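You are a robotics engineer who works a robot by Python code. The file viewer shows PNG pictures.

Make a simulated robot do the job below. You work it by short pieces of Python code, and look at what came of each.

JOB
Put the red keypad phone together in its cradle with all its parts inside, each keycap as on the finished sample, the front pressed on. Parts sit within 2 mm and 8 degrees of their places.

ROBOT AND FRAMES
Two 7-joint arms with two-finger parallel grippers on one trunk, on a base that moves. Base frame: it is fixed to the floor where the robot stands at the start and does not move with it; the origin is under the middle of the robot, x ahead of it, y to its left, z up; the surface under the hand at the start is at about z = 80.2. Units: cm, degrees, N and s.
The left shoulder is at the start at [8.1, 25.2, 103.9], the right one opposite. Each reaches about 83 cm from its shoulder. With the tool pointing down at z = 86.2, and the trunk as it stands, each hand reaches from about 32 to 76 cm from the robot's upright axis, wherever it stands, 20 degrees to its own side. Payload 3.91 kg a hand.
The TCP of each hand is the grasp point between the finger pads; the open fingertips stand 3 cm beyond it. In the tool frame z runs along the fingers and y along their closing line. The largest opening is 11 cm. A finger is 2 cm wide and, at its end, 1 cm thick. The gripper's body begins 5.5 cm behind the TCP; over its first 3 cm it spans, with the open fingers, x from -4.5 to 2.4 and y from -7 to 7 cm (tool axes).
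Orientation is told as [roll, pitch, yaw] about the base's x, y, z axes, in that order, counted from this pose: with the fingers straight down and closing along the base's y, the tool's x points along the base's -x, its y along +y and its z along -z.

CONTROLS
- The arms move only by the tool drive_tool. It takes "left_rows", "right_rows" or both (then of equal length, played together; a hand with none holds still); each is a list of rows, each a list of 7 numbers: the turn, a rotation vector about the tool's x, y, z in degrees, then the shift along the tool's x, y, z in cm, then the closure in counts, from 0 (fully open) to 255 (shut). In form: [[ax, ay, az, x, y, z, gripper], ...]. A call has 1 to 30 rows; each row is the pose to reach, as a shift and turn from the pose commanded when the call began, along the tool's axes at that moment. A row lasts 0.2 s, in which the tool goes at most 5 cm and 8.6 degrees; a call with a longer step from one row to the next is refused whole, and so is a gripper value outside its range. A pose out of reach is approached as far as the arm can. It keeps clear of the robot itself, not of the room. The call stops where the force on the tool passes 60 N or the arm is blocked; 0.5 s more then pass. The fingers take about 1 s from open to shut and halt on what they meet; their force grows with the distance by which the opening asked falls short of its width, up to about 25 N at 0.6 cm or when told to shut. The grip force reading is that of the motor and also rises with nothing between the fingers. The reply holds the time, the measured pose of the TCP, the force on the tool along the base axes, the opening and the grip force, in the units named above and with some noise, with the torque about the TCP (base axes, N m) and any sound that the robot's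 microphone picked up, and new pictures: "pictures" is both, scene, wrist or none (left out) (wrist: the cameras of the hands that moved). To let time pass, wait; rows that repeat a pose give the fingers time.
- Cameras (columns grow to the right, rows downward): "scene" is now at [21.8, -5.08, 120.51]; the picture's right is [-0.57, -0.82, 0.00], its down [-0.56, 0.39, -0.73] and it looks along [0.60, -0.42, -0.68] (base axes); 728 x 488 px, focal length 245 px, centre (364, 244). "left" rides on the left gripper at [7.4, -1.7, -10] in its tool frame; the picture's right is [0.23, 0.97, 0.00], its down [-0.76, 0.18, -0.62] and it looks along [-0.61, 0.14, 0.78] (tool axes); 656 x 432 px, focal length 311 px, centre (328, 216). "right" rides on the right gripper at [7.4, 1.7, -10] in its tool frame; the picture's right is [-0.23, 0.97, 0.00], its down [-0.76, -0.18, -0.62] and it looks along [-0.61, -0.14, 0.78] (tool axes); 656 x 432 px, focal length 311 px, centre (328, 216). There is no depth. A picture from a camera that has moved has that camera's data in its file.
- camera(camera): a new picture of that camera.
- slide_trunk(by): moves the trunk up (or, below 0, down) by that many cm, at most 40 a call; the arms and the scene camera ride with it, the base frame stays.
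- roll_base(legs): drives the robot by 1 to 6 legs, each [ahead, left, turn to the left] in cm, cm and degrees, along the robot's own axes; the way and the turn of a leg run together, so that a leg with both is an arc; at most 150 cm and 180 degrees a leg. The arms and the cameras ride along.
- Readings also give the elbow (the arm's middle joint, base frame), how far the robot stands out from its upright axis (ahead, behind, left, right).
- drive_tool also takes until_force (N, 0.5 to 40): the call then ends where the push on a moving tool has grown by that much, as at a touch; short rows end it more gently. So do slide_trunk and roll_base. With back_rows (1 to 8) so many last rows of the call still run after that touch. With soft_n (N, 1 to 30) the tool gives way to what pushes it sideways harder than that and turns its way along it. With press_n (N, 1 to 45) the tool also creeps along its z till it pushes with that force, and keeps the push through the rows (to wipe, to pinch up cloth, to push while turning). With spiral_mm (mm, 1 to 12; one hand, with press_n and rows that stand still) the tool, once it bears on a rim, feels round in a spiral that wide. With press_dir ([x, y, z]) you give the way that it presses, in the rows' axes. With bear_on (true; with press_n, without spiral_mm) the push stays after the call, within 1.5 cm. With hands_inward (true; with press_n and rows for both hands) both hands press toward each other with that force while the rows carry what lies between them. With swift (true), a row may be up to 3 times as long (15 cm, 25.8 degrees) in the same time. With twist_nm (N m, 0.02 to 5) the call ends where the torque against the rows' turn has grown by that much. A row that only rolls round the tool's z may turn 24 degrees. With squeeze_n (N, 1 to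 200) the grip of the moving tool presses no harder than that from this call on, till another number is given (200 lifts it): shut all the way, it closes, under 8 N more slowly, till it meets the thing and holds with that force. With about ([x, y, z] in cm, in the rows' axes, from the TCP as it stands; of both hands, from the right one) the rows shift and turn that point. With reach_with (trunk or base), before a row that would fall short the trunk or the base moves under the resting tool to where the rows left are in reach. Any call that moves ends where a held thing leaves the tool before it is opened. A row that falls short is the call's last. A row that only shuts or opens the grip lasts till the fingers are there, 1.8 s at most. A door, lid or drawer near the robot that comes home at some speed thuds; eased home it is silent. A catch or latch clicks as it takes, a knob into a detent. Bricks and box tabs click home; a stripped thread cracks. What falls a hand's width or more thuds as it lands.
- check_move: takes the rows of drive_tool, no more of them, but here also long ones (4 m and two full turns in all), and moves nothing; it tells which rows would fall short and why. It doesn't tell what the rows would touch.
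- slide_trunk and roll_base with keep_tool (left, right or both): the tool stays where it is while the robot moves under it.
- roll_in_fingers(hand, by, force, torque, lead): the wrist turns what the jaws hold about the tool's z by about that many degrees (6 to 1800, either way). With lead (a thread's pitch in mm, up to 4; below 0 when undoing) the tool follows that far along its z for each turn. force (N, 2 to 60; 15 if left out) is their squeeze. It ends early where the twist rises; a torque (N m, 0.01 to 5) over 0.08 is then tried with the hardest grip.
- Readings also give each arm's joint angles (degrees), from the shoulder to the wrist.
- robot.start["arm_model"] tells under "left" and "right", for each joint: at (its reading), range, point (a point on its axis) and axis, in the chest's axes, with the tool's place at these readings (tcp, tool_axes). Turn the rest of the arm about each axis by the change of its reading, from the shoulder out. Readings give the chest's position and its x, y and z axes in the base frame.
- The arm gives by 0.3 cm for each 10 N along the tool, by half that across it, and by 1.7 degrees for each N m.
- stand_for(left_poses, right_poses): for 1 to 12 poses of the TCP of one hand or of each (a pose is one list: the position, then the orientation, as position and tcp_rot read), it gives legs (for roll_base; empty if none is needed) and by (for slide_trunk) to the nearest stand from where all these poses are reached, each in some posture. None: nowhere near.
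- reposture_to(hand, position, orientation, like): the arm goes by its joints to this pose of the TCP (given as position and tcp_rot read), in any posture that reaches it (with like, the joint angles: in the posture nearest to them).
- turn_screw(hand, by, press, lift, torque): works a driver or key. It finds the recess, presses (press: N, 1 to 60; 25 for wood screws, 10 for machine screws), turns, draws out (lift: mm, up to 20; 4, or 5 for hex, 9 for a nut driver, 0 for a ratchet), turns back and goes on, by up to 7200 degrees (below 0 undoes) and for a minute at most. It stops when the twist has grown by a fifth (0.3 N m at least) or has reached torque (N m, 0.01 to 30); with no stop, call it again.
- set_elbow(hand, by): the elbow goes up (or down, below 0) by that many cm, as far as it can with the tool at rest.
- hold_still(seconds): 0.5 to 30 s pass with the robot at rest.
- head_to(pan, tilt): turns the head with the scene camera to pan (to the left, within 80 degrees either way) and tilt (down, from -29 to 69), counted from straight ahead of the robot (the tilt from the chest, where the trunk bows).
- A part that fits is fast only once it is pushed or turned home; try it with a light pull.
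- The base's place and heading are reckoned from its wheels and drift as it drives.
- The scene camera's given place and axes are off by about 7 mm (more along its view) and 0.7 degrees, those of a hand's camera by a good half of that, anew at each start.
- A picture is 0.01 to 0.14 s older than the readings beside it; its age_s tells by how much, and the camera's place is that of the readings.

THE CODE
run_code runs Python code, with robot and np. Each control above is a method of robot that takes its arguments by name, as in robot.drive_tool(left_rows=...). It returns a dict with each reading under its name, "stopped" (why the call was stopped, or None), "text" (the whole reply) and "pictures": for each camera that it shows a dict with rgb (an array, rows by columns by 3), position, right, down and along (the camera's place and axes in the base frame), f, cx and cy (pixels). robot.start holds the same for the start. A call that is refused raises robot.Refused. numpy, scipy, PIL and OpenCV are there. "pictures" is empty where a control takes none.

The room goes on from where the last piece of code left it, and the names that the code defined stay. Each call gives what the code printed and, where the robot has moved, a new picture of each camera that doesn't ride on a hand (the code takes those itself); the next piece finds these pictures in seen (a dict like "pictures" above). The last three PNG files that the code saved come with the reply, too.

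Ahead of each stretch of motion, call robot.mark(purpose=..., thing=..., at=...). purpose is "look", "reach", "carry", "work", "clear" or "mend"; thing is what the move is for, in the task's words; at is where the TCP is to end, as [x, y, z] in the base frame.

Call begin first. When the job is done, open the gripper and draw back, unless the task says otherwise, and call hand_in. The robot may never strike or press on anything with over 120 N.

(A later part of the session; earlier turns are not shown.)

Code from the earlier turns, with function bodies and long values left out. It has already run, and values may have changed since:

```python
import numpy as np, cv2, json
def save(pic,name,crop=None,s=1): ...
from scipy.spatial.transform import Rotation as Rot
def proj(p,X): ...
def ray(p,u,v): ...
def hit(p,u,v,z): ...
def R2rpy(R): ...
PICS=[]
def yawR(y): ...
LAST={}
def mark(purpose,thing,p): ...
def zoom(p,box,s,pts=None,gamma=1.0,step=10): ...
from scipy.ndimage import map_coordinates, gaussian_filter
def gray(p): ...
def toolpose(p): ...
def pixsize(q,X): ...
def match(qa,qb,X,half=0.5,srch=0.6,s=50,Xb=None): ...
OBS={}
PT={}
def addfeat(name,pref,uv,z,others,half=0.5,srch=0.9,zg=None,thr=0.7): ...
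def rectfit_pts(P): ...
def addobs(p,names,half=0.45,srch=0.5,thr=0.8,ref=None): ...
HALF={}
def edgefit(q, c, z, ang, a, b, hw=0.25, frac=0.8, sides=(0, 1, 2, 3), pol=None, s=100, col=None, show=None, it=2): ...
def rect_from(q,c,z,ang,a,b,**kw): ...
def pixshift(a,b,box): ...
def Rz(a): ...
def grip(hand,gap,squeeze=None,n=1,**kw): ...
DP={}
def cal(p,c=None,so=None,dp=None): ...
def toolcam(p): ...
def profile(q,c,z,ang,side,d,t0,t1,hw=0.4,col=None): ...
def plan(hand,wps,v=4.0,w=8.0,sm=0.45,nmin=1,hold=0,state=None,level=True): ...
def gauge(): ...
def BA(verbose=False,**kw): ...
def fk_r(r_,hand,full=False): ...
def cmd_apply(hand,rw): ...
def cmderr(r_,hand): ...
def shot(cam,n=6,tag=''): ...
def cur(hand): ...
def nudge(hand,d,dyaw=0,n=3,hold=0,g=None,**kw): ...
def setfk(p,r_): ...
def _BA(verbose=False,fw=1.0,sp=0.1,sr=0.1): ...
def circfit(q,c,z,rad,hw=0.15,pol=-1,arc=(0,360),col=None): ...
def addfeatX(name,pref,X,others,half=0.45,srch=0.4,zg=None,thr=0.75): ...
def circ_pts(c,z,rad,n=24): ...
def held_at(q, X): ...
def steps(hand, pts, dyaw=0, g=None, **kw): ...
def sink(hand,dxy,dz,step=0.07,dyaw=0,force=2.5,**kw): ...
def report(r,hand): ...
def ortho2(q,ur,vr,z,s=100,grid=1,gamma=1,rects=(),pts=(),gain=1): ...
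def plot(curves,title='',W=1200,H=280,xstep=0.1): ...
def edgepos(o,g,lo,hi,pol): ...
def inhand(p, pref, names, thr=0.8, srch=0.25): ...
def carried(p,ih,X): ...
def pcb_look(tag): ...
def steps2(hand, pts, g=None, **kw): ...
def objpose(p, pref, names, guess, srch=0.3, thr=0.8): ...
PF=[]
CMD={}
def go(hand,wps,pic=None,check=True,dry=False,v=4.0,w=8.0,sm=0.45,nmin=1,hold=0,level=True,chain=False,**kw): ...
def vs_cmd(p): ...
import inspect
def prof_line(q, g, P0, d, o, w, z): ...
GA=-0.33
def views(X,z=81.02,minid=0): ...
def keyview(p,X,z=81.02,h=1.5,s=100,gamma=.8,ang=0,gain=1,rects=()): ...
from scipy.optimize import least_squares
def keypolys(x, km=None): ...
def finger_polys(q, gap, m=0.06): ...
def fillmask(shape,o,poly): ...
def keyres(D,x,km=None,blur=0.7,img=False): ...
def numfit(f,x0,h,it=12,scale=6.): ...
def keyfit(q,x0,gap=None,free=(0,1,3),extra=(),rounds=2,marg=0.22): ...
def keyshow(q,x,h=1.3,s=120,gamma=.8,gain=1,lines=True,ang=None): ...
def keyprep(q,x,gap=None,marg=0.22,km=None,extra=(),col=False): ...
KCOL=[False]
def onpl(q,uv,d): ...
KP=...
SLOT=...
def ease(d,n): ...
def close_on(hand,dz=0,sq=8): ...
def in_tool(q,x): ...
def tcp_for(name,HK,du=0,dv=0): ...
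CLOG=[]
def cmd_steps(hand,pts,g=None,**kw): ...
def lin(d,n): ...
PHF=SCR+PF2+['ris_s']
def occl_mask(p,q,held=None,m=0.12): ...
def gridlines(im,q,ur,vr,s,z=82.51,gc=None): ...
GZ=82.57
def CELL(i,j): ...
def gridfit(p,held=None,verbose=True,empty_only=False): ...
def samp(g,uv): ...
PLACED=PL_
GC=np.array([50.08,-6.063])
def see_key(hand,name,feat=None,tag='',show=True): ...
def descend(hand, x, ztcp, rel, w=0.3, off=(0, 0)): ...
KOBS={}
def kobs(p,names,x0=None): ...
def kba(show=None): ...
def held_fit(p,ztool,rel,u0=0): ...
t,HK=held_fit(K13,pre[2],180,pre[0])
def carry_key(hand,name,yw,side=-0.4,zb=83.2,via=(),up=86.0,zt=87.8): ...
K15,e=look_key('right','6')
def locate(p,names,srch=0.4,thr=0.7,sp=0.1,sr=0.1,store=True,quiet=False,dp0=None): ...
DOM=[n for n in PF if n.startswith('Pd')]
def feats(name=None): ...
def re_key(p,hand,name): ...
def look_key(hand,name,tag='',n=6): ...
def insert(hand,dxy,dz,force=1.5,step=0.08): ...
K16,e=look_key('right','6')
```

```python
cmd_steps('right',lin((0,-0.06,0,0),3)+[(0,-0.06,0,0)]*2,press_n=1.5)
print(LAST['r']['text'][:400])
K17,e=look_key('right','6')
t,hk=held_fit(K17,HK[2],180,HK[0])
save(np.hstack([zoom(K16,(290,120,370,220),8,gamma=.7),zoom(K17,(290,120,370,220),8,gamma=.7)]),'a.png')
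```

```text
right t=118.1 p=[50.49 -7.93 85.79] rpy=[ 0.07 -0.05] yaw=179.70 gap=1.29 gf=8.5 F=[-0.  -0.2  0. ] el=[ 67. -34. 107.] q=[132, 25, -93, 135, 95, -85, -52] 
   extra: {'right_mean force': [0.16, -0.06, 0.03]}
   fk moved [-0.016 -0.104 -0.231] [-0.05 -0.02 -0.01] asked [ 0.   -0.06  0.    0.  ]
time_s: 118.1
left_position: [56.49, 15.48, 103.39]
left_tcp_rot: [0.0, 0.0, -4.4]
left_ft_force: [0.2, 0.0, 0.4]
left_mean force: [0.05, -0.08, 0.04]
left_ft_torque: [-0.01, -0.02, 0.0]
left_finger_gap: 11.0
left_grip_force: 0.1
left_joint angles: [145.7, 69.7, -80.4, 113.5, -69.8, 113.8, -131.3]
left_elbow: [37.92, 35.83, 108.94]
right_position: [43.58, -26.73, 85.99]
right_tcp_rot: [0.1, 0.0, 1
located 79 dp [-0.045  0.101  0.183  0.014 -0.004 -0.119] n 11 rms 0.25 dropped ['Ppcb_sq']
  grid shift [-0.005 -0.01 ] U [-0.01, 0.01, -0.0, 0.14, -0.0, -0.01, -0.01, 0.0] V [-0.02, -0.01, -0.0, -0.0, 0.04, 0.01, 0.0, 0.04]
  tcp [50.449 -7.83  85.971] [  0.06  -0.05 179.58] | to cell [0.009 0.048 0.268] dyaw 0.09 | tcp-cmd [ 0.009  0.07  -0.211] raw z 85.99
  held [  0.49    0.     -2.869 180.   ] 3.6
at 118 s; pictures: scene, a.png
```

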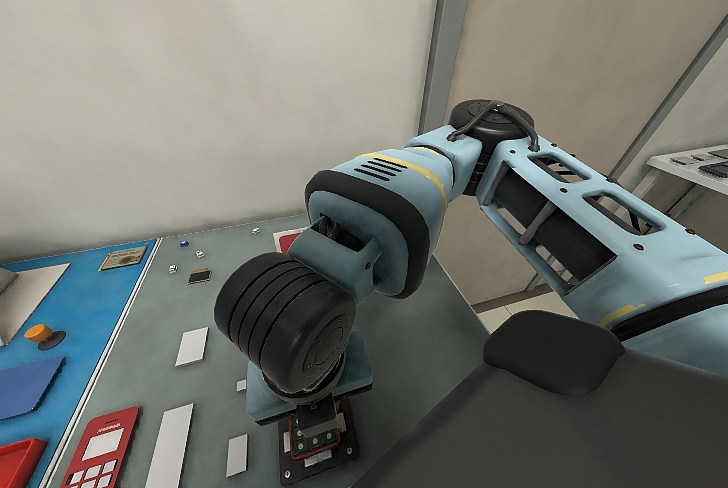

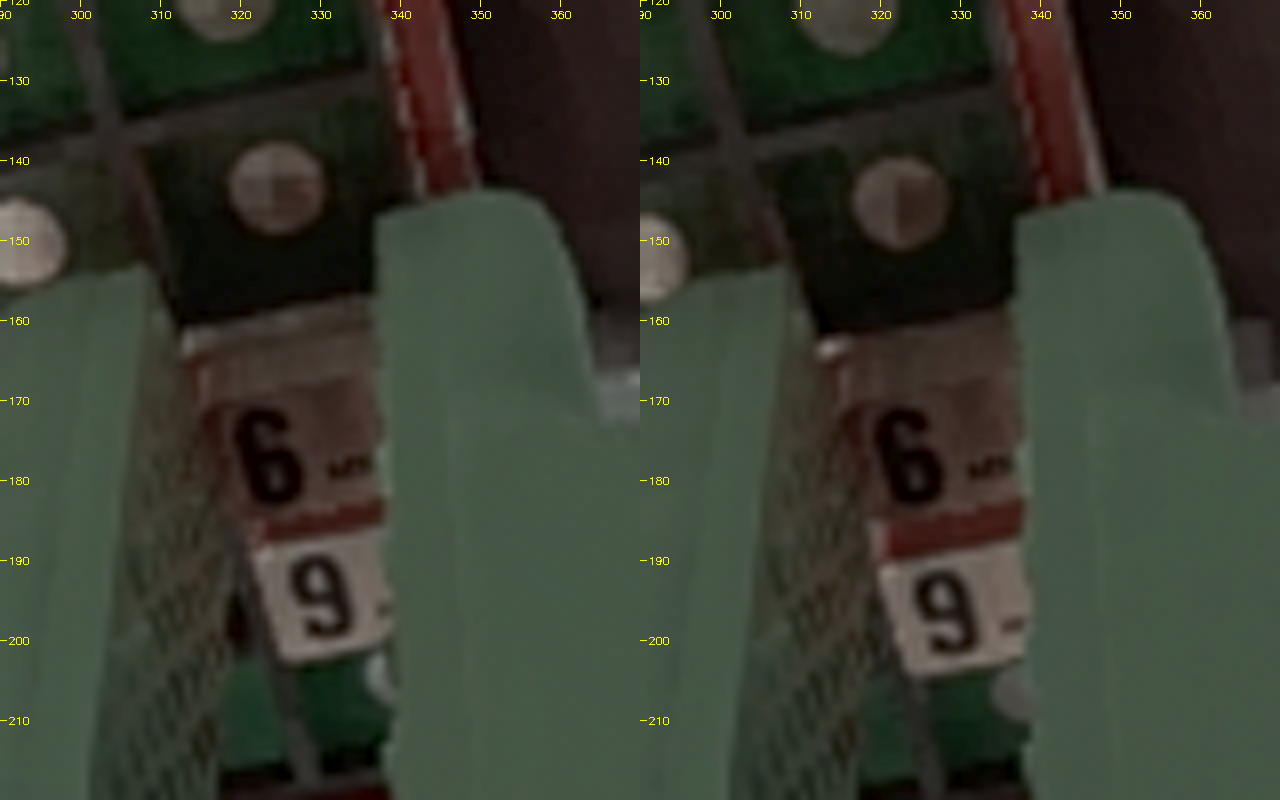

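```python
def release(hand,name,gap):
    c=cur(hand)[0];mark('clear','keycap '+name,(c[0],c[1],87.3));grip(hand,gap)
    p=shot(hand,8,name+' released');locate(p,feats(name),thr=.7);q=cal(p);KCOL[0]=name in('green','red','blue')
    x,e=keyfit(q,np.r_[CELL(*SLOT[name]),83.03,GA],gap=p['gap'],marg=0.1);PLACED[name]=x;d=gridfit(p)
    print('  placed',x.round(3),round(e,1),'off cell',(x[:2]-CELL(*SLOT[name])-d).round(3),'tcp',q['tp'].round(3),'tcp-cmd',(q['tp']-CMD[hand][0]).round(3))
    a=np.vstack([keyshow(q,x,s=150,gain=1.6,ang=0),keyshow(q,x,s=150,lines=False,gain=1.6,ang=0)]);b=ortho2(q,(46,54),(-9.3,-2.9),83.03,s=97.5,gamma=.6,gain=1.3)
    save(np.hstack([a[:780],b[:780]]),'a.png');CMD[hand]=(np.r_[CMD[hand][0][:2],q['tp'][2]-0.02],CMD[hand][1]);return p,d
K18,d=release('right','6',2.2)
```

```text
right t=118.7 p=[50.49 -7.92 85.79] rpy=[ 0.07 -0.05] yaw=179.70 gap=2.14 gf=0.0 F=[ 0.  -0.5 -0.1] el=[ 67. -34. 107.] q=[132, 25, -93, 135, 95, -85, -52] 
   extra: {'right_mean force': [0.02, -0.1, -0.17]}
located 80 dp [-0.047  0.087  0.163  0.049 -0.022 -0.104] n 11 rms 0.26 dropped ['Ppcb_sq']
  grid shift [-0.005 -0.015] U [-0.01, 0.0, 0.0, 0.13, -0.0, -0.01, -0.0] V [-0.02, -0.01, -0.0, -0.01, 0.05, 0.05, 0.03]
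  placed [50.021 -7.811 83.03   0.263] 5.8 off cell [-0.044 -0.013] tcp [50.445 -7.834 85.952] tcp-cmd [ 0.005  0.066 -0.23 ]
at 119 s; pictures: scene, a.png
```

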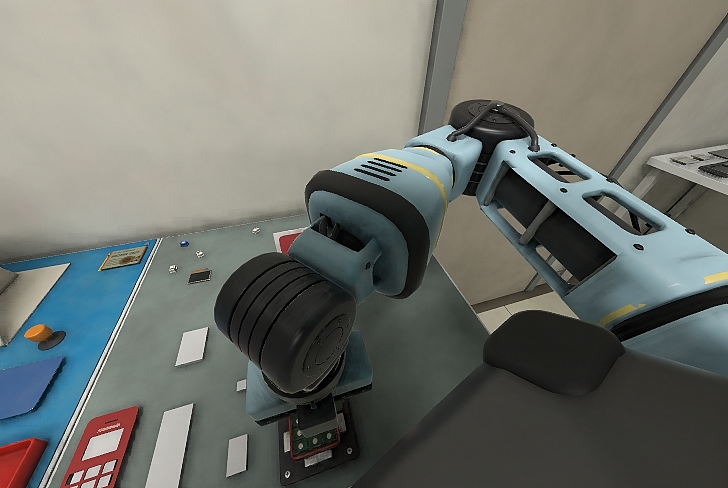

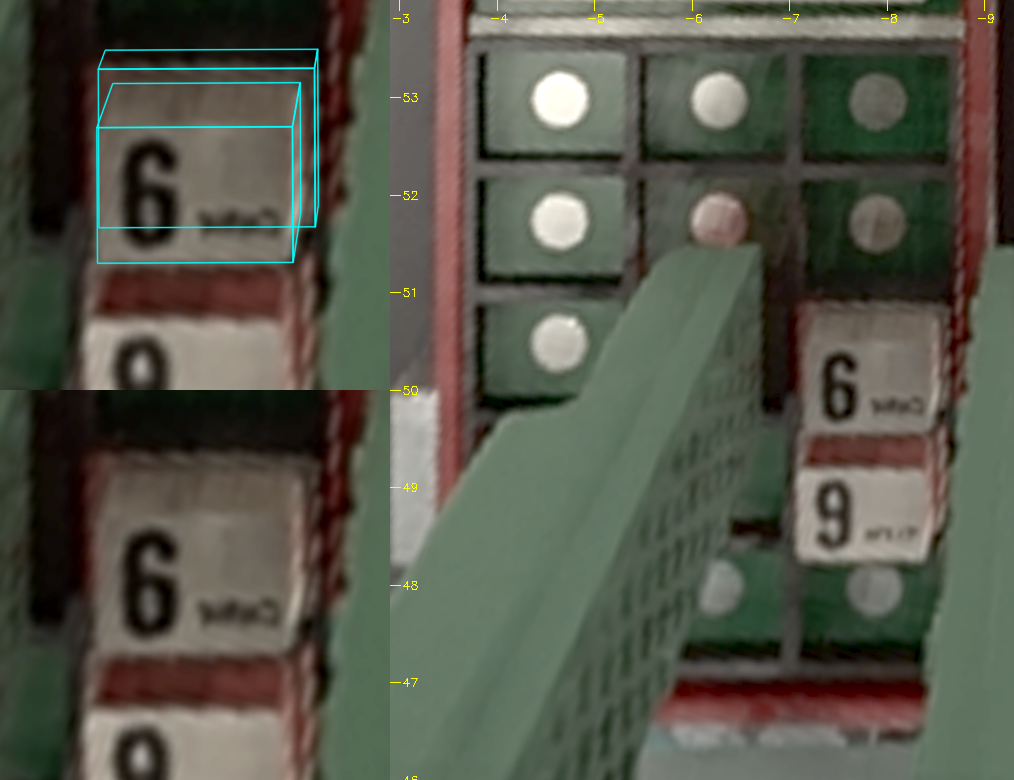

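```python
GC=GC+[-0.005,-0.008]
q1=cal(PICS[1]);save(zoom(PICS[1],(0,100,300,290),4),'a.png')
print([hit(q1,*uv,0).round(1) for uv in[(10,162.5),(100,138),(190,121)]])
for i in(4,8,11,14): print(i,cal(PICS[i])['tp'].round(1),R2rpy(cal(PICS[i])['R']).round(0),PICS[i].get('q'))
save(PICS[8],'b.png',s=1.5);save(PICS[14],'c.png',s=1.5)
t=toolcam(K18)
for uv in[(63,362),(108,294),(545,225),(604,295),(600,303),(70,366)]: print(uv,[hit(t,*uv,z).round(2).tolist() for z in(5.5,6.5,7.5)])
```

```text
[array([  91.9, -163.9,    0. ]), array([  90.7, -119.7,    0. ]), array([ 92.3, -81.6,   0. ])]
4 [ 89.6 -18.3  90. ] [  0.   0. -19.] None
8 [ 90.7 -17.9  84.7] [ -0.  -0. -20.] None
11 [ 90.1 -12.7  84.8] [ -0.  -0. -20.] None
14 [89.3 -8.7 84.5] [ -0.  -0. -21.] None
(63, 362) [[0.77, -9.72, 5.5], [-0.82, -7.51, 6.5], [-2.41, -5.31, 7.5]]
(108, 294) [[-2.23, -5.6, 5.5], [-3.26, -4.17, 6.5], [-4.28, -2.75, 7.5]]
(545, 225) [[-2.2, 5.55, 5.5], [-3.23, 4.86, 6.5], [-4.26, 4.18, 7.5]]
(604, 295) [[0.81, 7.56, 5.5], [-0.78, 6.5, 6.5], [-2.38, 5.44, 7.5]]
(600, 303) [[1.18, 7.56, 5.5], [-0.49, 6.5, 6.5], [-2.15, 5.44, 7.5]]
(70, 366) [[1.07, -9.69, 5.5], [-0.57, -7.49, 6.5], [-2.22, -5.29, 7.5]]
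at 119 s; pictures: a.png, b.png, c.png
```

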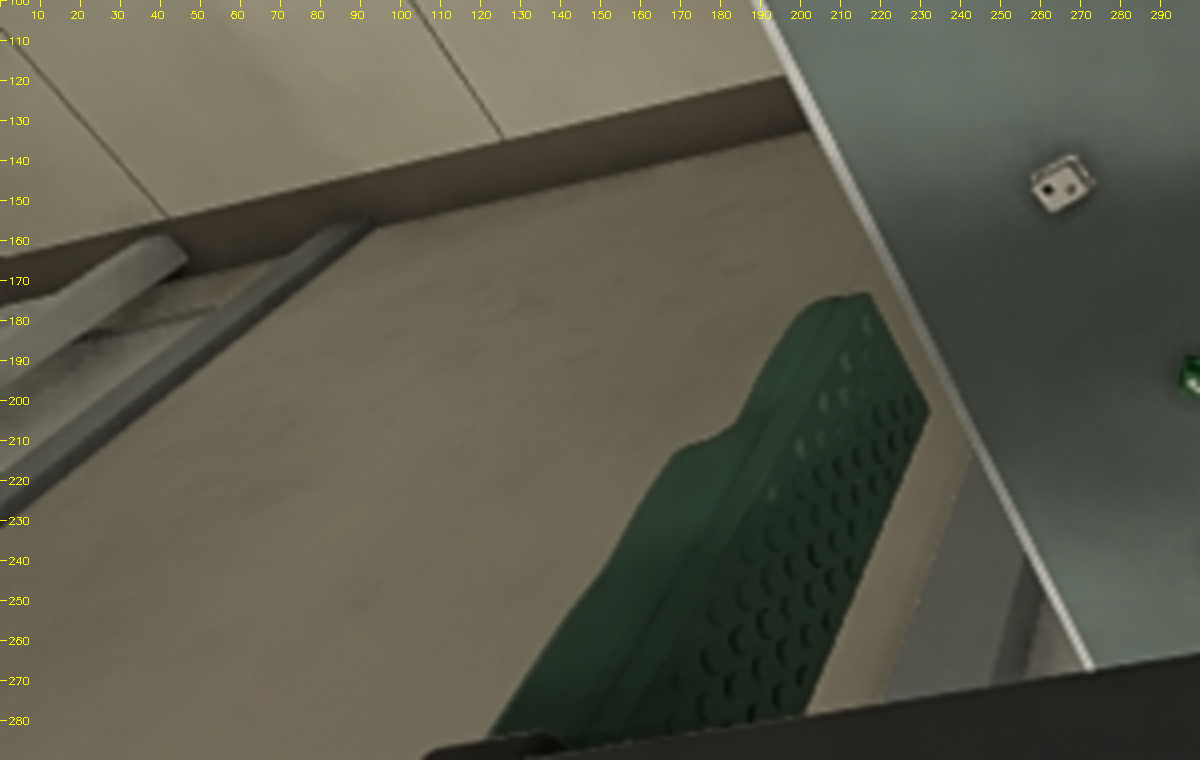

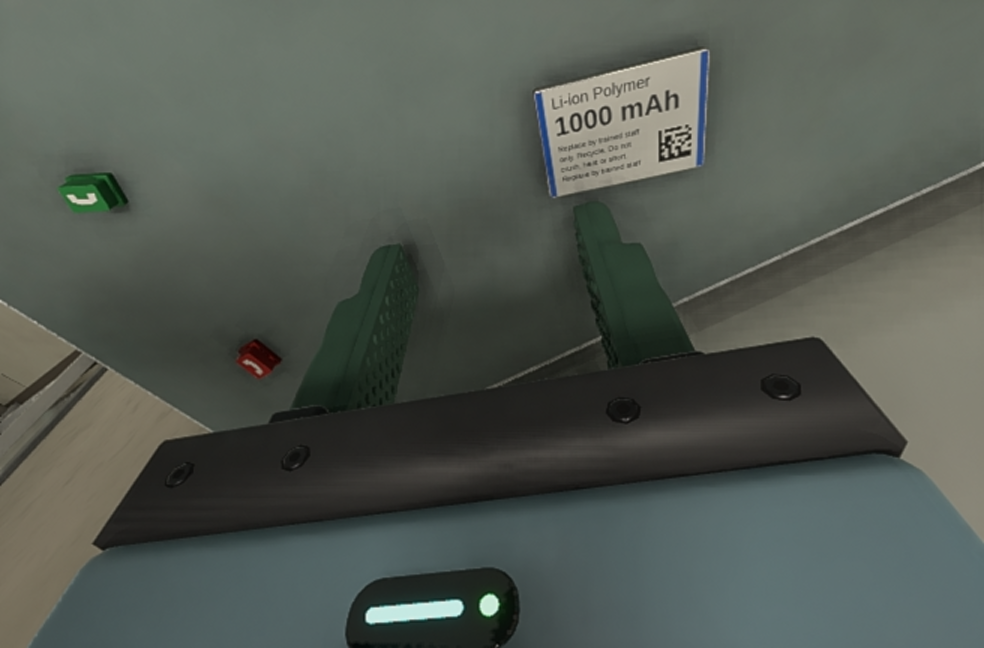

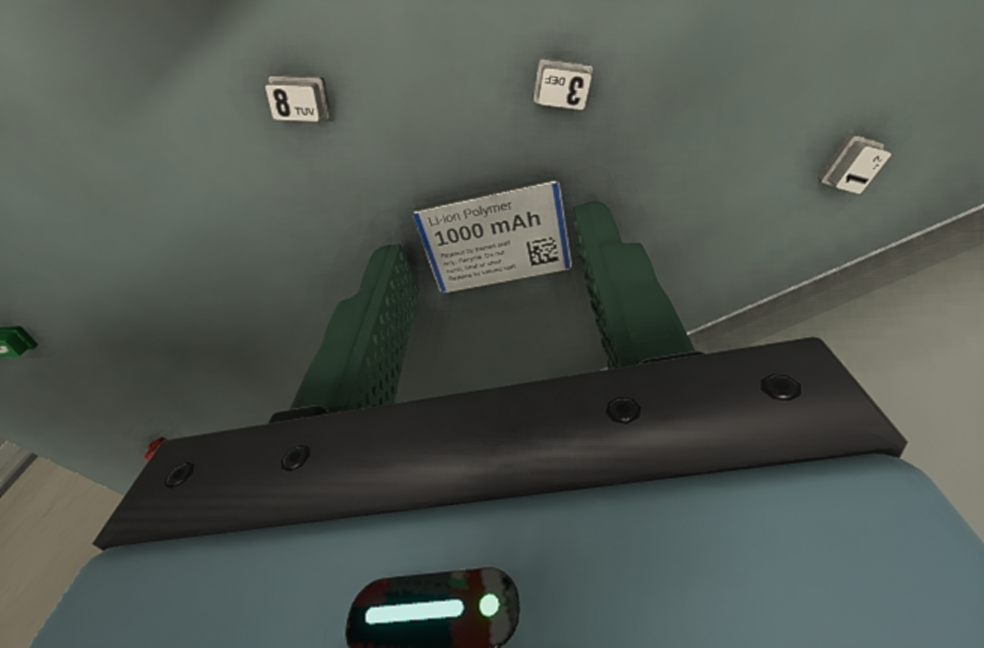

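```python
g=gray(q1) 
for x in(60,110,130,150,170,190):
    y0=155-(x-100)*0.232;ys=np.arange(y0-5,y0+5,.1);pr=samp(gaussian_filter(g,.5),np.c_[np.full_like(ys,x),ys]);y=ys[np.gradient(pr).argmax()];print(x,round(y,1),hit(q1,x,y,0).round(2))
print('frame foot',hit(q1,93,156.3,0).round(1),hit(q1,84,155.5,0).round(1))
for i in(0,6,7):
    save(PICS[i],'abc'[(0,6,7).index(i)]+'.png',s=1.5)
S=shot('scene',2)
for u in(97,98,99,100,101):
    def onwall(q,uv):
        r_=ray(q,*uv);return (q['position']+r_*(u-q['position'][0])/r_[0]).round(1)
    print(u,'frame edges',onwall(q1,(243,214)),onwall(q1,(223,274)),onwall(q1,(258,242)),onwall(q1,(249,269)),onwall(q1,(255,268)))
```

```text
60 167.0 [  98.32 -144.96    0.  ]
110 153.7 [  97.56 -120.26    0.  ]
130 149.1 [  97.58 -111.02    0.  ]
150 144.8 [  97.67 -102.02    0.  ]
170 140.1 [ 97.61 -93.12   0.  ]
190 135.4 [ 97.59 -84.43   0.  ]
frame foot [  97.1 -127.9    0. ] [  95.9 -131.3    0. ]
97 frame edges [ 97.  -47.5  60.6] [ 97.  -47.1  77.8] [ 97.  -42.   70.8] [ 97.  -42.3  77.5] [ 97.  -41.2  77.5]
98 frame edges [ 98.  -48.2  59.2] [ 98.  -47.9  76.8] [ 98.  -42.6  69.6] [ 98.  -42.9  76.5] [ 98.  -41.8  76.5]
99 frame edges [ 99.  -49.   57.7] [ 99.  -48.6  75.8] [ 99.  -43.2  68.4] [ 99.  -43.5  75.6] [ 99.  -42.4  75.5]
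100 frame edges [100.  -49.8  56.3] [100.  -49.4  74.8] [100.  -43.8  67.3] [100.  -44.2  74.6] [100.  -43.   74.5]
101 frame edges [101.  -50.5  54.8] [101.  -50.1  73.8] [101.  -44.4  66.1] [101.  -44.8  73.6] [101.  -43.6  73.5]
at 119 s; pictures: a.png, b.png, c.png
```

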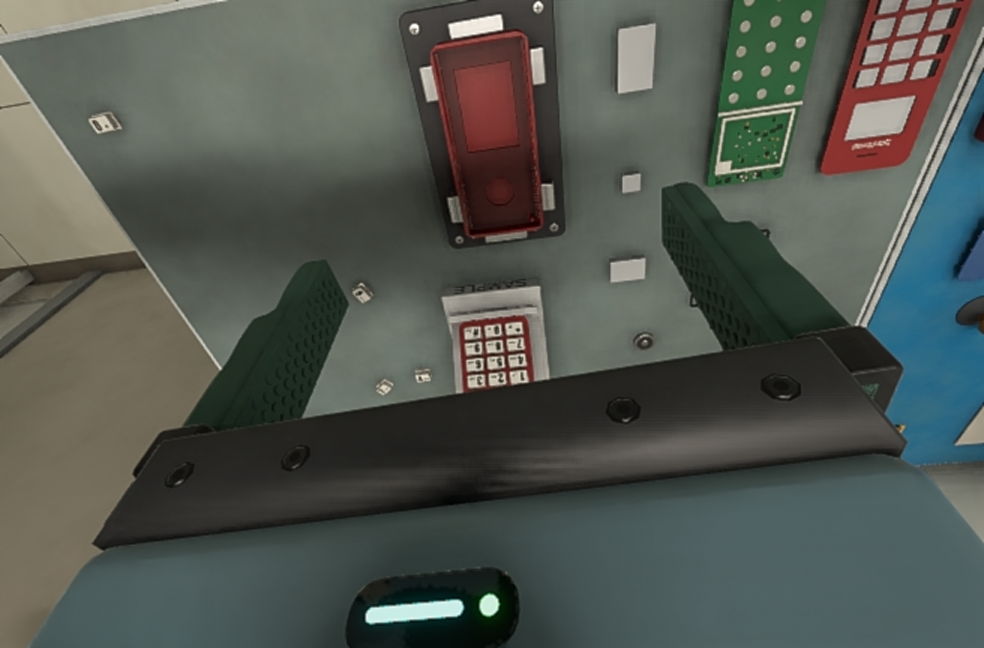

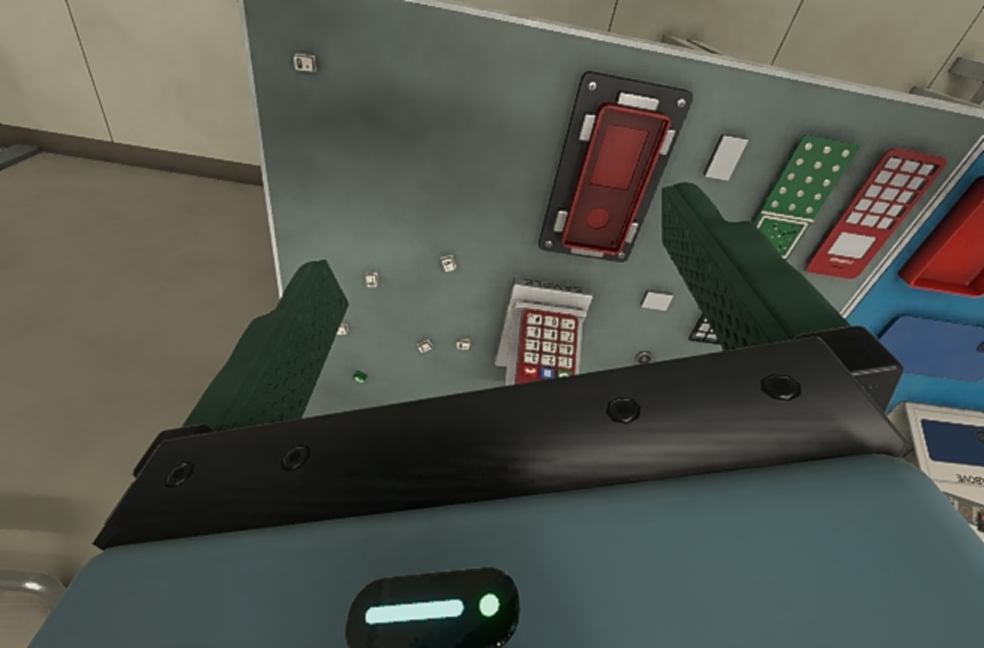

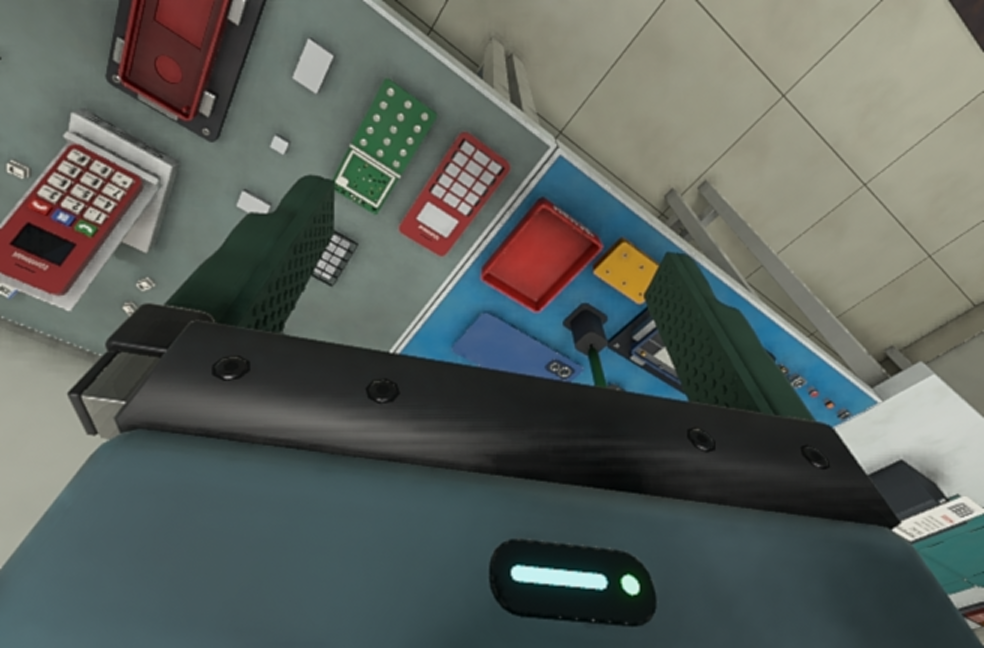

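```python
su=np.array([0.6227,0,0.7824]);sn=np.array([-0.7824,0,0.6227]);ptop=np.array([75.4,0,92.6])
SP=[]
for v in np.linspace(-11.95,-4.35,16):
    for s_ in np.linspace(0,-13.8,28):
        for d in(0,-0.5): SP.append(ptop+s_*su+d*sn+[0,v,0])
    for u in np.linspace(64.6,76.2,12): SP.append([u,v*1.09+0.8,81.45])
for v in np.linspace(-11.1,-5.2,12):
    for s_ in np.linspace(-0.7,-13.4,26): SP.append(ptop+s_*su+1.85*sn+[0,v,0])
for z in np.linspace(81,90,10):
    for v in np.linspace(-11,-5,6): SP.append([75.5,v,z])
SP=np.array(SP);WALL=97.5
def hand_boxes(hand,gap):
    s_=1 if hand=='right' else -1
    return {'fing':((-1.1,1.1),(-gap/2-1.6,gap/2+1.6),(-5.5,3.05)),'body':((-2.4,2.4),(-5.7,5.7),(-13,-5.5)),'box':((-4.5,0),(-2.5,2.5),(-14,-5.5)),
            'cam':((5.2,9.6),(s_*1.7-2.3,s_*1.7+2.3),(-13.2,-8.3)),'brk':((2,7),(-2,2.5) if s_>0 else(-2.5,2),(-16,-10.5)),'wrist':((-4.6,4.6),(-4.6,4.6),(-25,-13))}
def clear_at(hand,p,R,gap=2.3):
    L=(SP-p)@R;best=(99,'')
    for n,b in hand_boxes(hand,gap).items():
        b=np.array(b);d=np.linalg.norm(np.maximum(np.maximum(b[:,0]-L,L-b[:,1]),0),axis=1).min();best=min(best,(d,n+'-sample'))
        C=np.array([(x,y,z) for x in b[0] for y in b[1] for z in b[2]])@R.T+p;best=min(best,(WALL-C[:,0].max(),n+'-wall'))
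    return best
def path_clear(hand,wps,**kw):
    rows,k=plan(hand,wps,state=CMD[hand],**kw);p0,R0_=CMD[hand];out=[]
    for rw in rows:
        p=p0+R0_@np.array(rw[3:6]);R=R0_@Rot.from_rotvec(rw[:3],degrees=True).as_matrix();out.append(clear_at(hand,p,R))
    m=min(out);print('rows',len(rows),'min clearance %.2f %s at row %d'%(m[0],m[1],out.index(m)),[round(float(o[0]),1) for o in out]);return m[0]
k=KP['8'];yw=k[3];c=CMD['right'][0]
w8=[(c[0],c[1],87.4,None,None,1.8),(61,-10,93.5,None,None),(70,-11,98.3,160,2.3),(79,-11.3,98.3,yw,2.3),(83.4,-11.2,93.5,yw,2.3),(k[0]+0.3,k[1],87,yw,2.3),(k[0],k[1],84.9,yw,2.3,1.6)]
path_clear('right',w8);go('right',w8,chain=True,dry=True)
for n,yaws in {'4':(91.6,181.6),'3':(139,229),'7':(39.6,129.6,219.6),'red':(89,),'1':(42,-48,132)}.items():
    print(n,[(y,clear_at('right',np.r_[KP[n][:2],83.87],yawR(y))) for y in yaws])
```

```text
rows 16 min clearance 1.52 box-sample at row 15 [11.4, 11.4, 10.6, 8.9, 7.3, 5.7, 3.9, 1.8, 2.0, 2.2, 3.0, 4.5, 3.1, 1.7, 1.6, 1.5]
16 every row is in reach
4 [(91.6, (np.float64(0.0), 'box-sample')), (181.6, (np.float64(0.0), 'body-sample'))]
3 [(139, (np.float64(3.4652303601401826), 'cam-wall')), (229, (np.float64(1.7870727484731503), 'cam-wall'))]
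7 [(39.6, (np.float64(2.9455398980714165), 'body-sample')), (129.6, (np.float64(3.8061602119885345), 'box-sample')), (219.6, (np.float64(2.945539898071416), 'body-sample'))]
red [(89, (np.float64(1.6164488594771171), 'body-wall'))]
1 [(42, (np.float64(-2.525200742193931), 'wrist-wall')), (-48, (np.float64(-2.525200742193931), 'wrist-wall')), (132, (np.float64(-2.89827447207864), 'cam-wall'))]
at 119 s; pictures: scene
```

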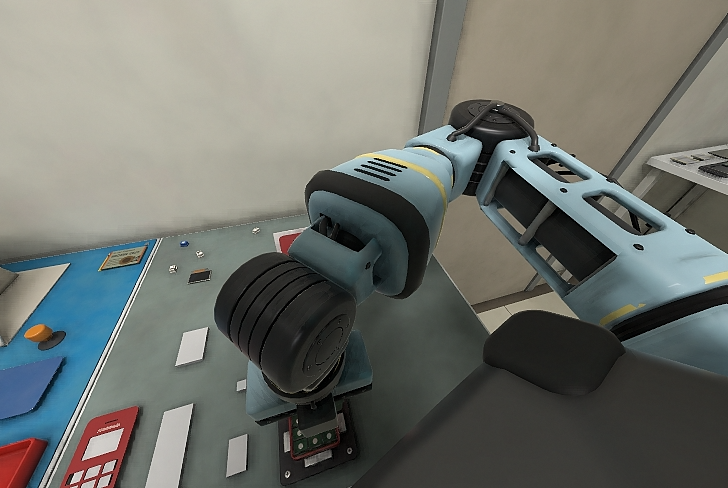

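```python
w8=[(c[0],c[1],87.4,None,None,1.8),(60,-10,94,None,None),(69,-11,99.5,160,2.3),(79.5,-11.3,99.5,yw,2.3),(83.8,-11.2,94,yw,2.3),(k[0]+0.5,k[1],87,yw,2.3),(k[0],k[1],84.9,yw,2.3,1.6)]
assert path_clear('right',w8)>1.4
mark('reach','keycap 8',(k[0],k[1],83.87))
go('right',w8,chain=True)
K19,x=see_key('right','8')
```

```text
rows 17 min clearance 1.52 box-sample at row 16 [11.4, 11.5, 11.0, 9.5, 8.3, 6.9, 5.4, 3.5, 3.2, 3.5, 3.4, 4.1, 5.0, 3.1, 1.8, 1.6, 1.5]
right t=122.6 p=[ 82.25 -10.97  84.62] rpy=[ 0.13 -0.03] yaw=143.94 gap=2.25 gf=0.1 F=[ 0.5 -0.2  0.4] el=[ 67. -38. 105.] q=[128, 31, -96, 78, 94, -87, -79] 
  key [ 82.395 -10.986  81.02  143.266] rms 6.0 tcp [ 82.252 -10.97   84.621] [  0.13  -0.03 143.94] fk z 84.62 raw z 84.71 in tool [-0.126 -0.079 -3.6   -0.677] tcp-cmd [-0.149 -0.165 -0.279]
at 123 s; pictures: scene, a.png, b.png
```

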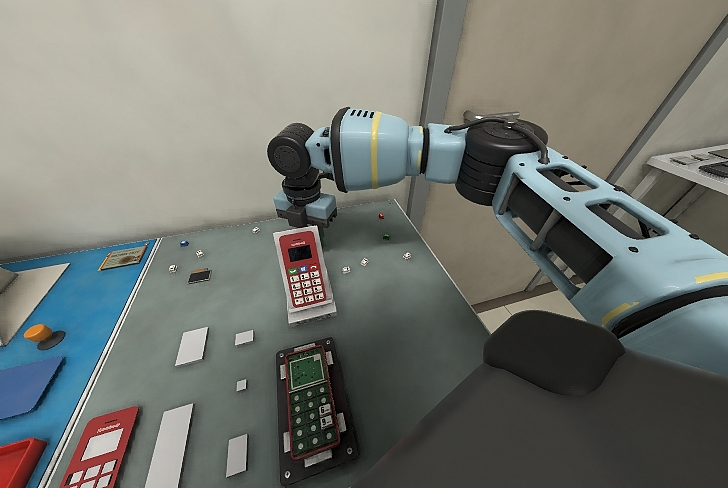

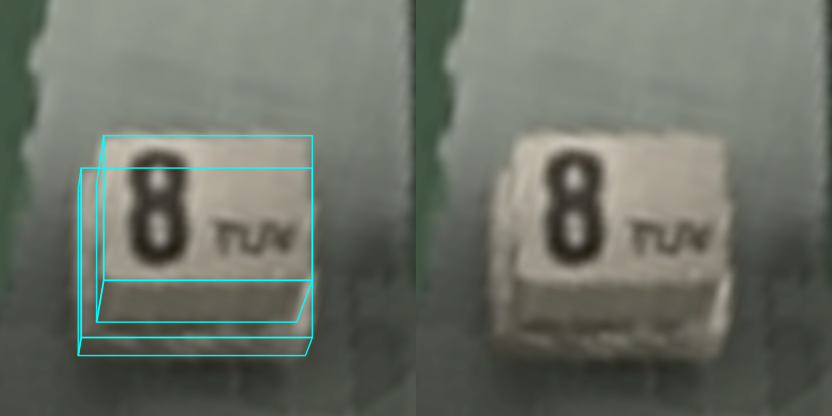

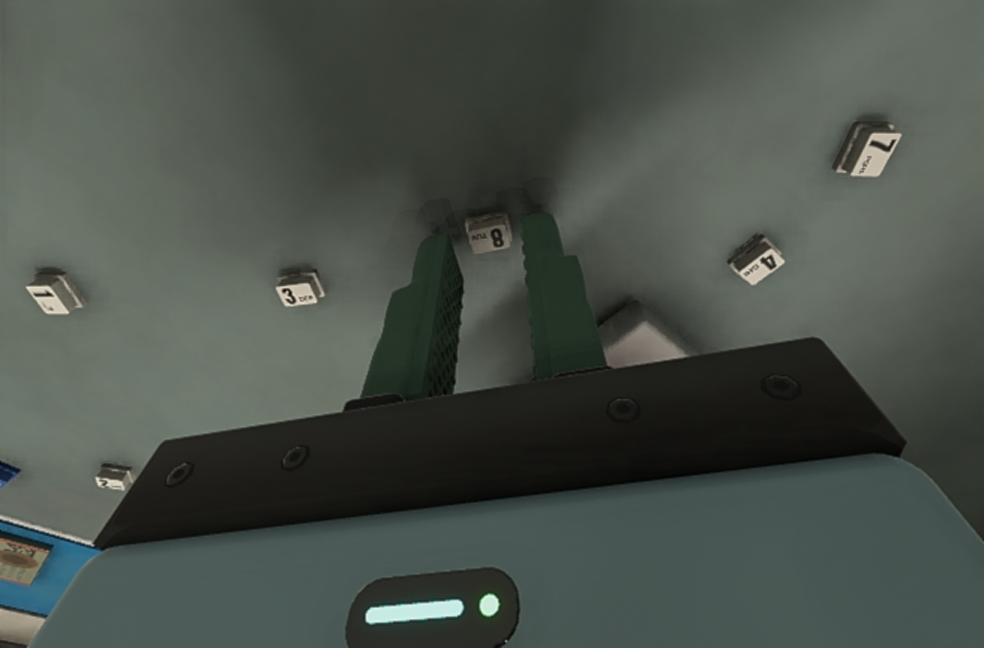

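```python
KP['4'][3]=181.6
kobs(K19,['8','3','1','4','7']);KD=kba([K19['id']]);print({n:KP[n].round(2).tolist() for n in KP})
def adopt(p):
    DP[p['id']]=KD[p['id']];KOWN.add(p['id']);q=cal(p);print('  tcp',q['tp'].round(3),'tcp-cmd',(q['tp']-CMD[p['cam']][0]).round(3));return q
KOWN=set()
src=inspect.getsource(kba).replace("base={i:(DP[i].copy() if i in DP else np.zeros(6)) for i in ids}","base={i:(DP[i].copy() if i in DP and i not in KOWN else np.zeros(6)) for i in ids}")
exec(src)
q=adopt(K19);print(in_tool(q,KP['8']))
```

```text
82 [('8', [82.39, -10.99, 81.02, 143.27], 6.0), ('3', [86.38, -4.49, 81.02, -41.23], 11.4), ('1', [93.48, 1.96, 81.02, 220.86], 10.1), ('4', [74.24, -16.54, 81.02, 182.05], 11.9), ('7', [75.3, -20.89, 81.02, 219.67], 11.0)]
  pic 82 tcp [ 82.312 -10.848  84.685] sd z 0.023
{'9': [63.73, -19.26, 81.02, 114.65], '6': [67.05, -26.95, 81.02, -83.25], '8': [82.43, -10.83, 81.02, 144.05], '3': [86.42, -4.27, 81.02, -40.9], '1': [93.55, 2.22, 81.02, 222.05], '*': [74.41, -30.44, 81.02, 196.95], '7': [75.36, -20.8, 81.02, 219.65], 'green': [82.02, -28.37, 81.02, 149.86], 'red': [90.12, -29.93, 81.02, 88.0], '4': [74.27, -16.43, 81.02, 181.6]}
  tcp [ 82.312 -10.848  84.685] tcp-cmd [-0.09  -0.043 -0.215]
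[-0.08359859 -0.08508767 -3.66509434 -0.02317474]
at 123 s; pictures: none, as the robot has not moved
```

```python
descend('right',KP['8'],83.88,0,w=0.85)
K20,x=see_key('right','8',show=False);kobs(K20,['8','3','1','4','7']);KD=kba([K19['id'],K20['id']]);q=adopt(K20);print(in_tool(q,KP['8']))
```

```text
right t=123.4 p=[ 82.35 -11.    83.93] rpy=[0.18 0.02] yaw=143.96 gap=2.25 gf=0.1 F=[-0.3  0.7 -0.2] el=[ 67. -38. 105.] q=[127, 31, -96, 78, 94, -87, -79] 
   fk moved [ 0.102 -0.034 -0.69 ] [-0.06 -0.01  0.02] asked [ 0.1    0.012 -0.837  0.   ]
  key [ 82.381 -10.995  81.02  143.009] rms 4.9 tcp [ 82.354 -11.004  83.931] [  0.18   0.02 143.96] fk z 83.93 raw z 83.91 in tool [-0.016 -0.032 -2.911 -0.955] tcp-cmd [-0.148 -0.212 -0.131]
83 [('8', [82.38, -10.99, 81.02, 143.01], 4.9), ('3', [86.46, -4.37, 81.02, -41.43], 18.9), ('1', [93.48, 1.98, 81.02, 221.57], 8.9), ('4', [74.23, -16.55, 81.02, 182.13], 11.8), ('7', [75.29, -20.91, 81.02, 219.7], 9.8)]
  pic 82 tcp [ 82.31  -10.852  84.681] sd z 0.021
  pic 83 tcp [ 82.399 -10.885  83.958] sd z 0.020
  tcp [ 82.399 -10.885  83.958] tcp-cmd [-0.103 -0.092 -0.105]
[ 0.00391054 -0.05444642 -2.93744886  0.01691587]
at 123 s; pictures: scene
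```

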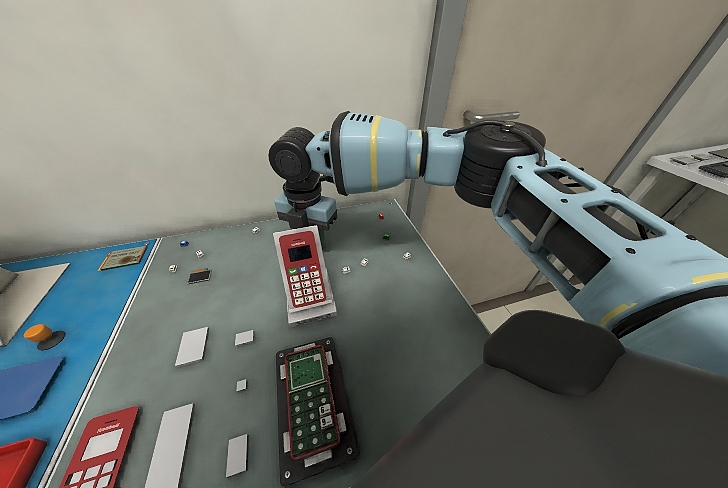

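```python
z0=cur('right')[0][2]
cmd_steps('right',[(0,0,-0.12,0)])
dz=cur('right')[0][2]-z0
if -0.2<dz<-0.05:
    close_on('right',0,10)
    K21=shot('right',8,'8 held');kobs(K21,['1','4','7']);KD=kba([K21['id']]);q=adopt(K21);pre=in_tool(q,KP['8']);print('expected',pre.round(3))
    KCOL[0]=False;t,HK=held_fit(K21,pre[2],0,pre[0])
    save(np.hstack([keyshow(t,HK,s=160,gain=1.6),keyshow(t,HK,s=160,lines=False,gain=1.6)]),'a.png')
```

```text
right t=123.7 p=[ 82.41 -11.03  83.93] rpy=[0.18 0.02] yaw=143.87 gap=2.25 gf=0.1 F=[ 0.1  0.4 -0.4] el=[ 67. -37. 104.] q=[127, 31, -96, 78, 94, -87, -79] 
   fk moved [ 0.057 -0.023 -0.   ] [ 0.  -0.  -0.1] asked [ 0.    0.   -0.12  0.  ]
at 124 s; pictures: scene
```

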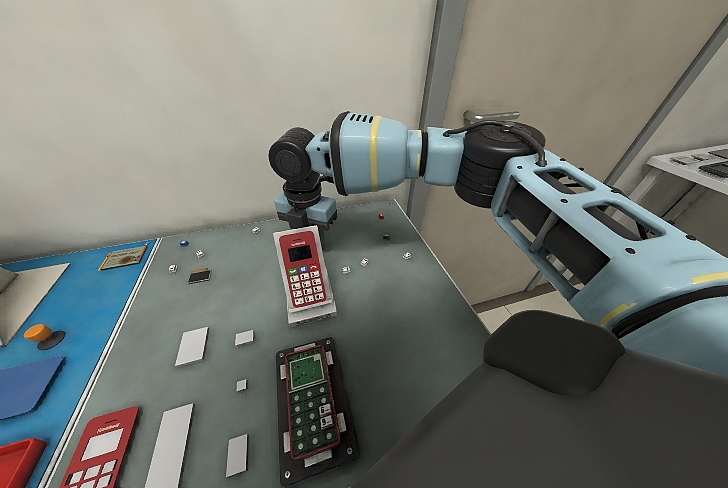

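```python
cmd_steps('right',[(0,0,-0.03,0)]*2)
dz=cur('right')[0][2]-z0;print(dz,LAST['r']['right_joint angles'],K20['q'])
def grab(hand,name,rel,others,sq=10):
    global HK,KD
    close_on(hand,0,sq)
    p=shot(hand,8,name+' held');kobs(p,others);KD=kba([p['id']]);q=adopt(p);pre=in_tool(q,KP[name]);print('expected',pre.round(3))
    KCOL[0]=name in('green','red','blue');t,HK=held_fit(p,pre[2],rel,pre[0])
    save(np.hstack([keyshow(t,HK,s=160,gain=1.6),keyshow(t,HK,s=160,lines=False,gain=1.6)]),'a.png');return p
if -0.15<dz<-0.05: K21=grab('right','8',0,['1','4','7'])
```

```text
right t=124.2 p=[ 82.41 -11.02  83.84] rpy=[0.14 0.04] yaw=143.87 gap=2.25 gf=0.0 F=[-0.2  0.5 -0.2] el=[ 67. -37. 104.] q=[127, 31, -96, 78, 94, -87, -79] 
   fk moved [ 0.003  0.005 -0.093] [ 0.02 -0.04  0.01] asked [ 0.    0.   -0.03  0.  ]
-0.0930523992735317 [127.3, 30.9, -95.8, 77.9, 93.6, -86.7, -78.9] [127.4, 30.9, -95.8, 78.0, 93.7, -86.8, -78.9]
right t=125.2 p=[ 82.38 -11.04  83.75] rpy=[ 0.22 -0.02] yaw=143.87 gap=1.27 gf=9.6 F=[-0.1 -0.6  0.3] el=[ 67. -37. 104.] q=[127, 31, -96, 78, 94, -87, -79] 
   extra: {'right_mean force': [0.16, 0.28, -0.02]}
   fk moved [-0.032 -0.013 -0.093]
84 [('1', [93.44, 2.16, 81.02, 227.21], 27.0), ('4', [74.27, -16.59, 81.02, 182.06], 11.1), ('7', [75.32, -20.95, 81.02, 219.64], 10.2)]
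  pic 84 tcp [ 82.455 -10.91   83.75 ] sd z 0.020
  tcp [ 82.455 -10.91   83.75 ] tcp-cmd [-0.047 -0.118 -0.162]
expected [ 0.063 -0.048 -2.73   0.342]
  held [-0.016  0.    -2.73   0.   ] 3.2
at 125 s; pictures: scene, a.png
```

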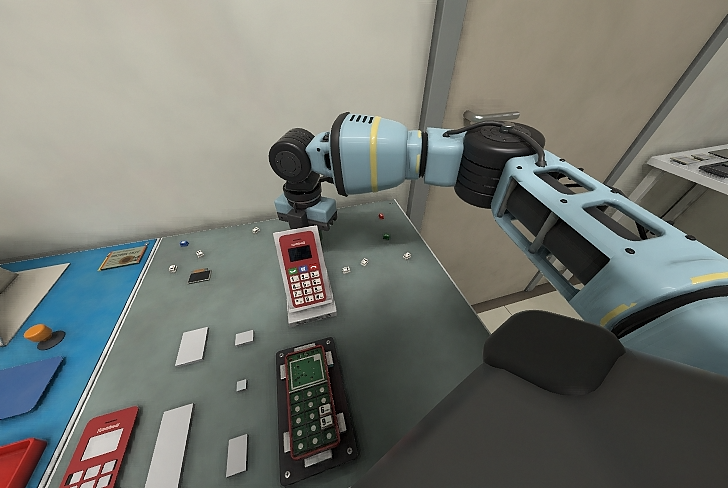

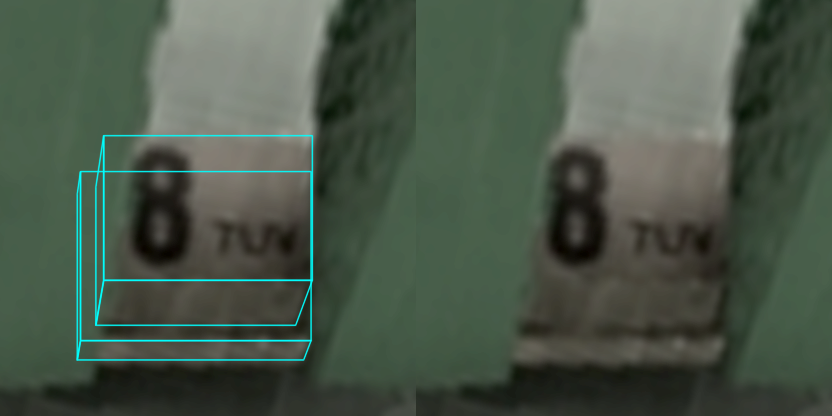

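```python
def relpose(pa,pb,pts,half=0.7,srch=0.4):
    qa=cal(pa);qb=cal(pb);X=[];U=[]
    for P in pts:
        Y,c=match(qa,qb,np.array(P,float),half,srch)
        if c>.8: X.append(P);U.append(proj(qb,Y))
        print(np.round(P,1),round(c,2),end=' ')
    X=np.array(X,float);U=np.array(U);d0=DP.get(pa['id'],np.zeros(6))
    s=least_squares(lambda d:np.r_[(proj(cal(pb,dp=d),X)-U).ravel()/.12,(d-d0)[:3]/.08,(d-d0)[3:]/.06],d0,loss='soft_l1',f_scale=2)
    q=cal(pb,dp=s.x);print('\n  moved',(q['tp']-qa['tp']).round(3),'res',(proj(q,X)-U).round(2).tolist());return s.x
qa=cal(K20)
pts=[hit(qa,*KOBS[(K20['id'],n)][0],81.02) for n in('1','4','7','3')]+[(76.1,-12.33,81.4)]
d=relpose(K20,K21,pts)
q=cal(K21,dp=d);x20=np.r_[hit(qa,*KOBS[(K20['id'],'8')][0],81.02),144];print(q['tp'],in_tool(q,x20))
save(np.vstack([K20['rgb'][60:260],K21['rgb'][60:260]]),'b.png',s=2)
```

```text
[93.5  2.2 81. ] 0.99 [ 74.3 -16.4  81. ] 0.99 [ 75.3 -20.8  81. ] 0.99 [86.5 -4.2 81. ] 0.98 [ 76.1 -12.3  81.4] 1.0 
  moved [ 0.009  0.023 -0.139] res [[-0.01, -0.01], [-0.05, -0.04], [-0.02, -0.05], [0.01, 0.05], [0.07, 0.07]]
[ 82.40835529 -10.86161311  83.81842923] [-0.00932957 -0.01014092 -2.79841947 -0.02263518]
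at 125 s; pictures: b.png
```

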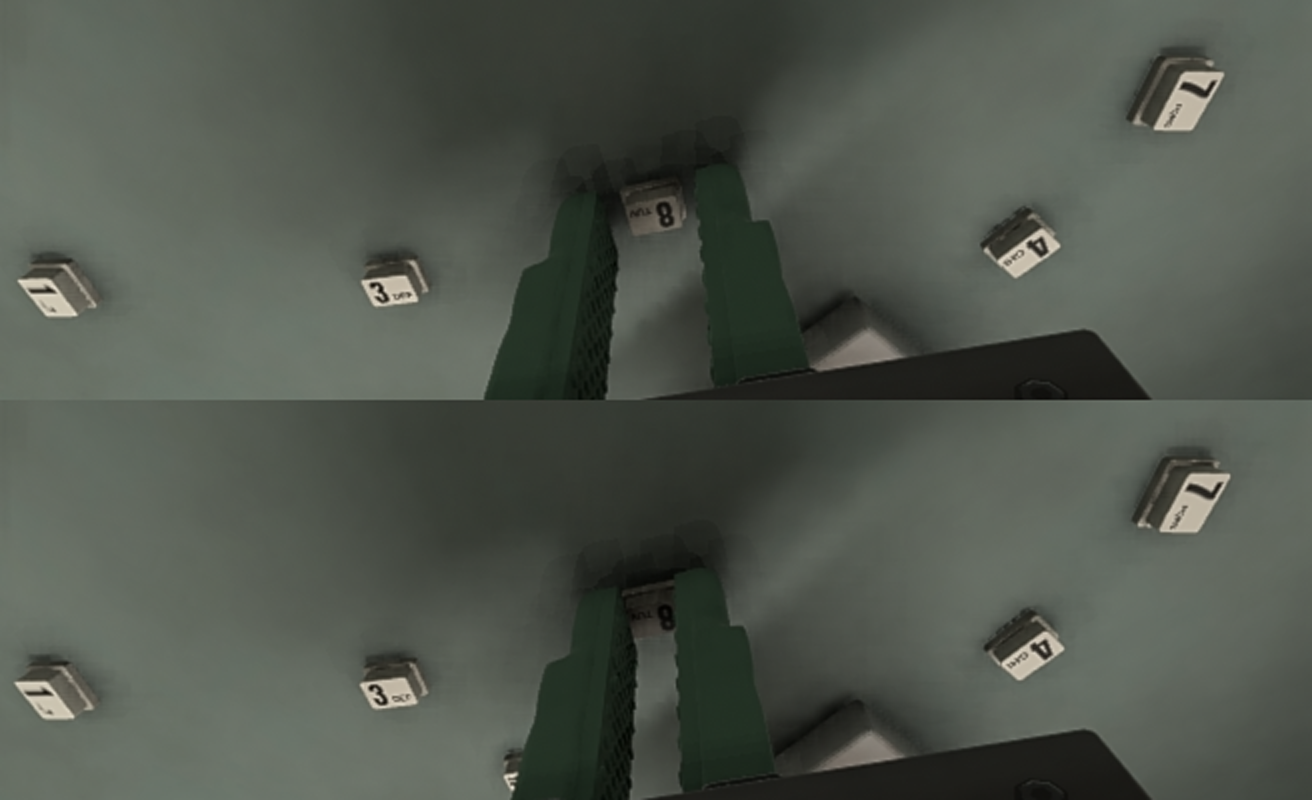

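```python
HK=np.array([0.01,0,-2.80,0.]);KOBS.pop((K21['id'],'1'));KOBS.pop((K20['id'],'3'))
def carry_path(hand,name,yw,via,side=-0.4,zb=83.2,zt=87.8,hold=1,dry=False):
    P,y0=tcp_for(name,HK);assert abs((yw-y0+180)%360-180)<3;yw=yw+(y0-yw+180)%360-180;z=zb+0.8-HK[2];c=CMD[hand][0]
    d=np.r_[P[0],P[1]+side]-np.array(via[-1][:2]);d/=np.linalg.norm(d)
    wps=[(c[0],c[1],c[2]+1.2,None,None,1.6)]+list(via)+[(P[0]-1.2*d[0],P[1]+side-1.2*d[1],zt,yw,None),(P[0],P[1]+side,z,yw,None,1.2)]
    m=path_clear(hand,wps)
    if dry: return go(hand,wps,chain=True,hold=hold,dry=True)
    assert m>0.8;mark('carry','keycap '+name,(P[0],P[1],z-0.8));return go(hand,wps,chain=True,hold=hold)
via=[(83.6,-11,93.5,None,None),(80.5,-11,100,125,None),(69,-10,100,75,None),(58,-8.5,94,30,None)]
carry_path('right','8',0,via,dry=True)
```

```text
rows 25 min clearance 1.63 box-sample at row 0 [1.6, 1.8, 3.4, 4.8, 4.0, 3.9, 4.3, 4.0, 3.7, 3.7, 3.7, 3.7, 3.8, 4.5, 5.4, 6.3, 7.2, 8.2, 9.2, 10.1, 11.4, 12.9, 14.1, 14.7, 14.9]
26 every row is in reach
at 125 s; pictures: scene
```

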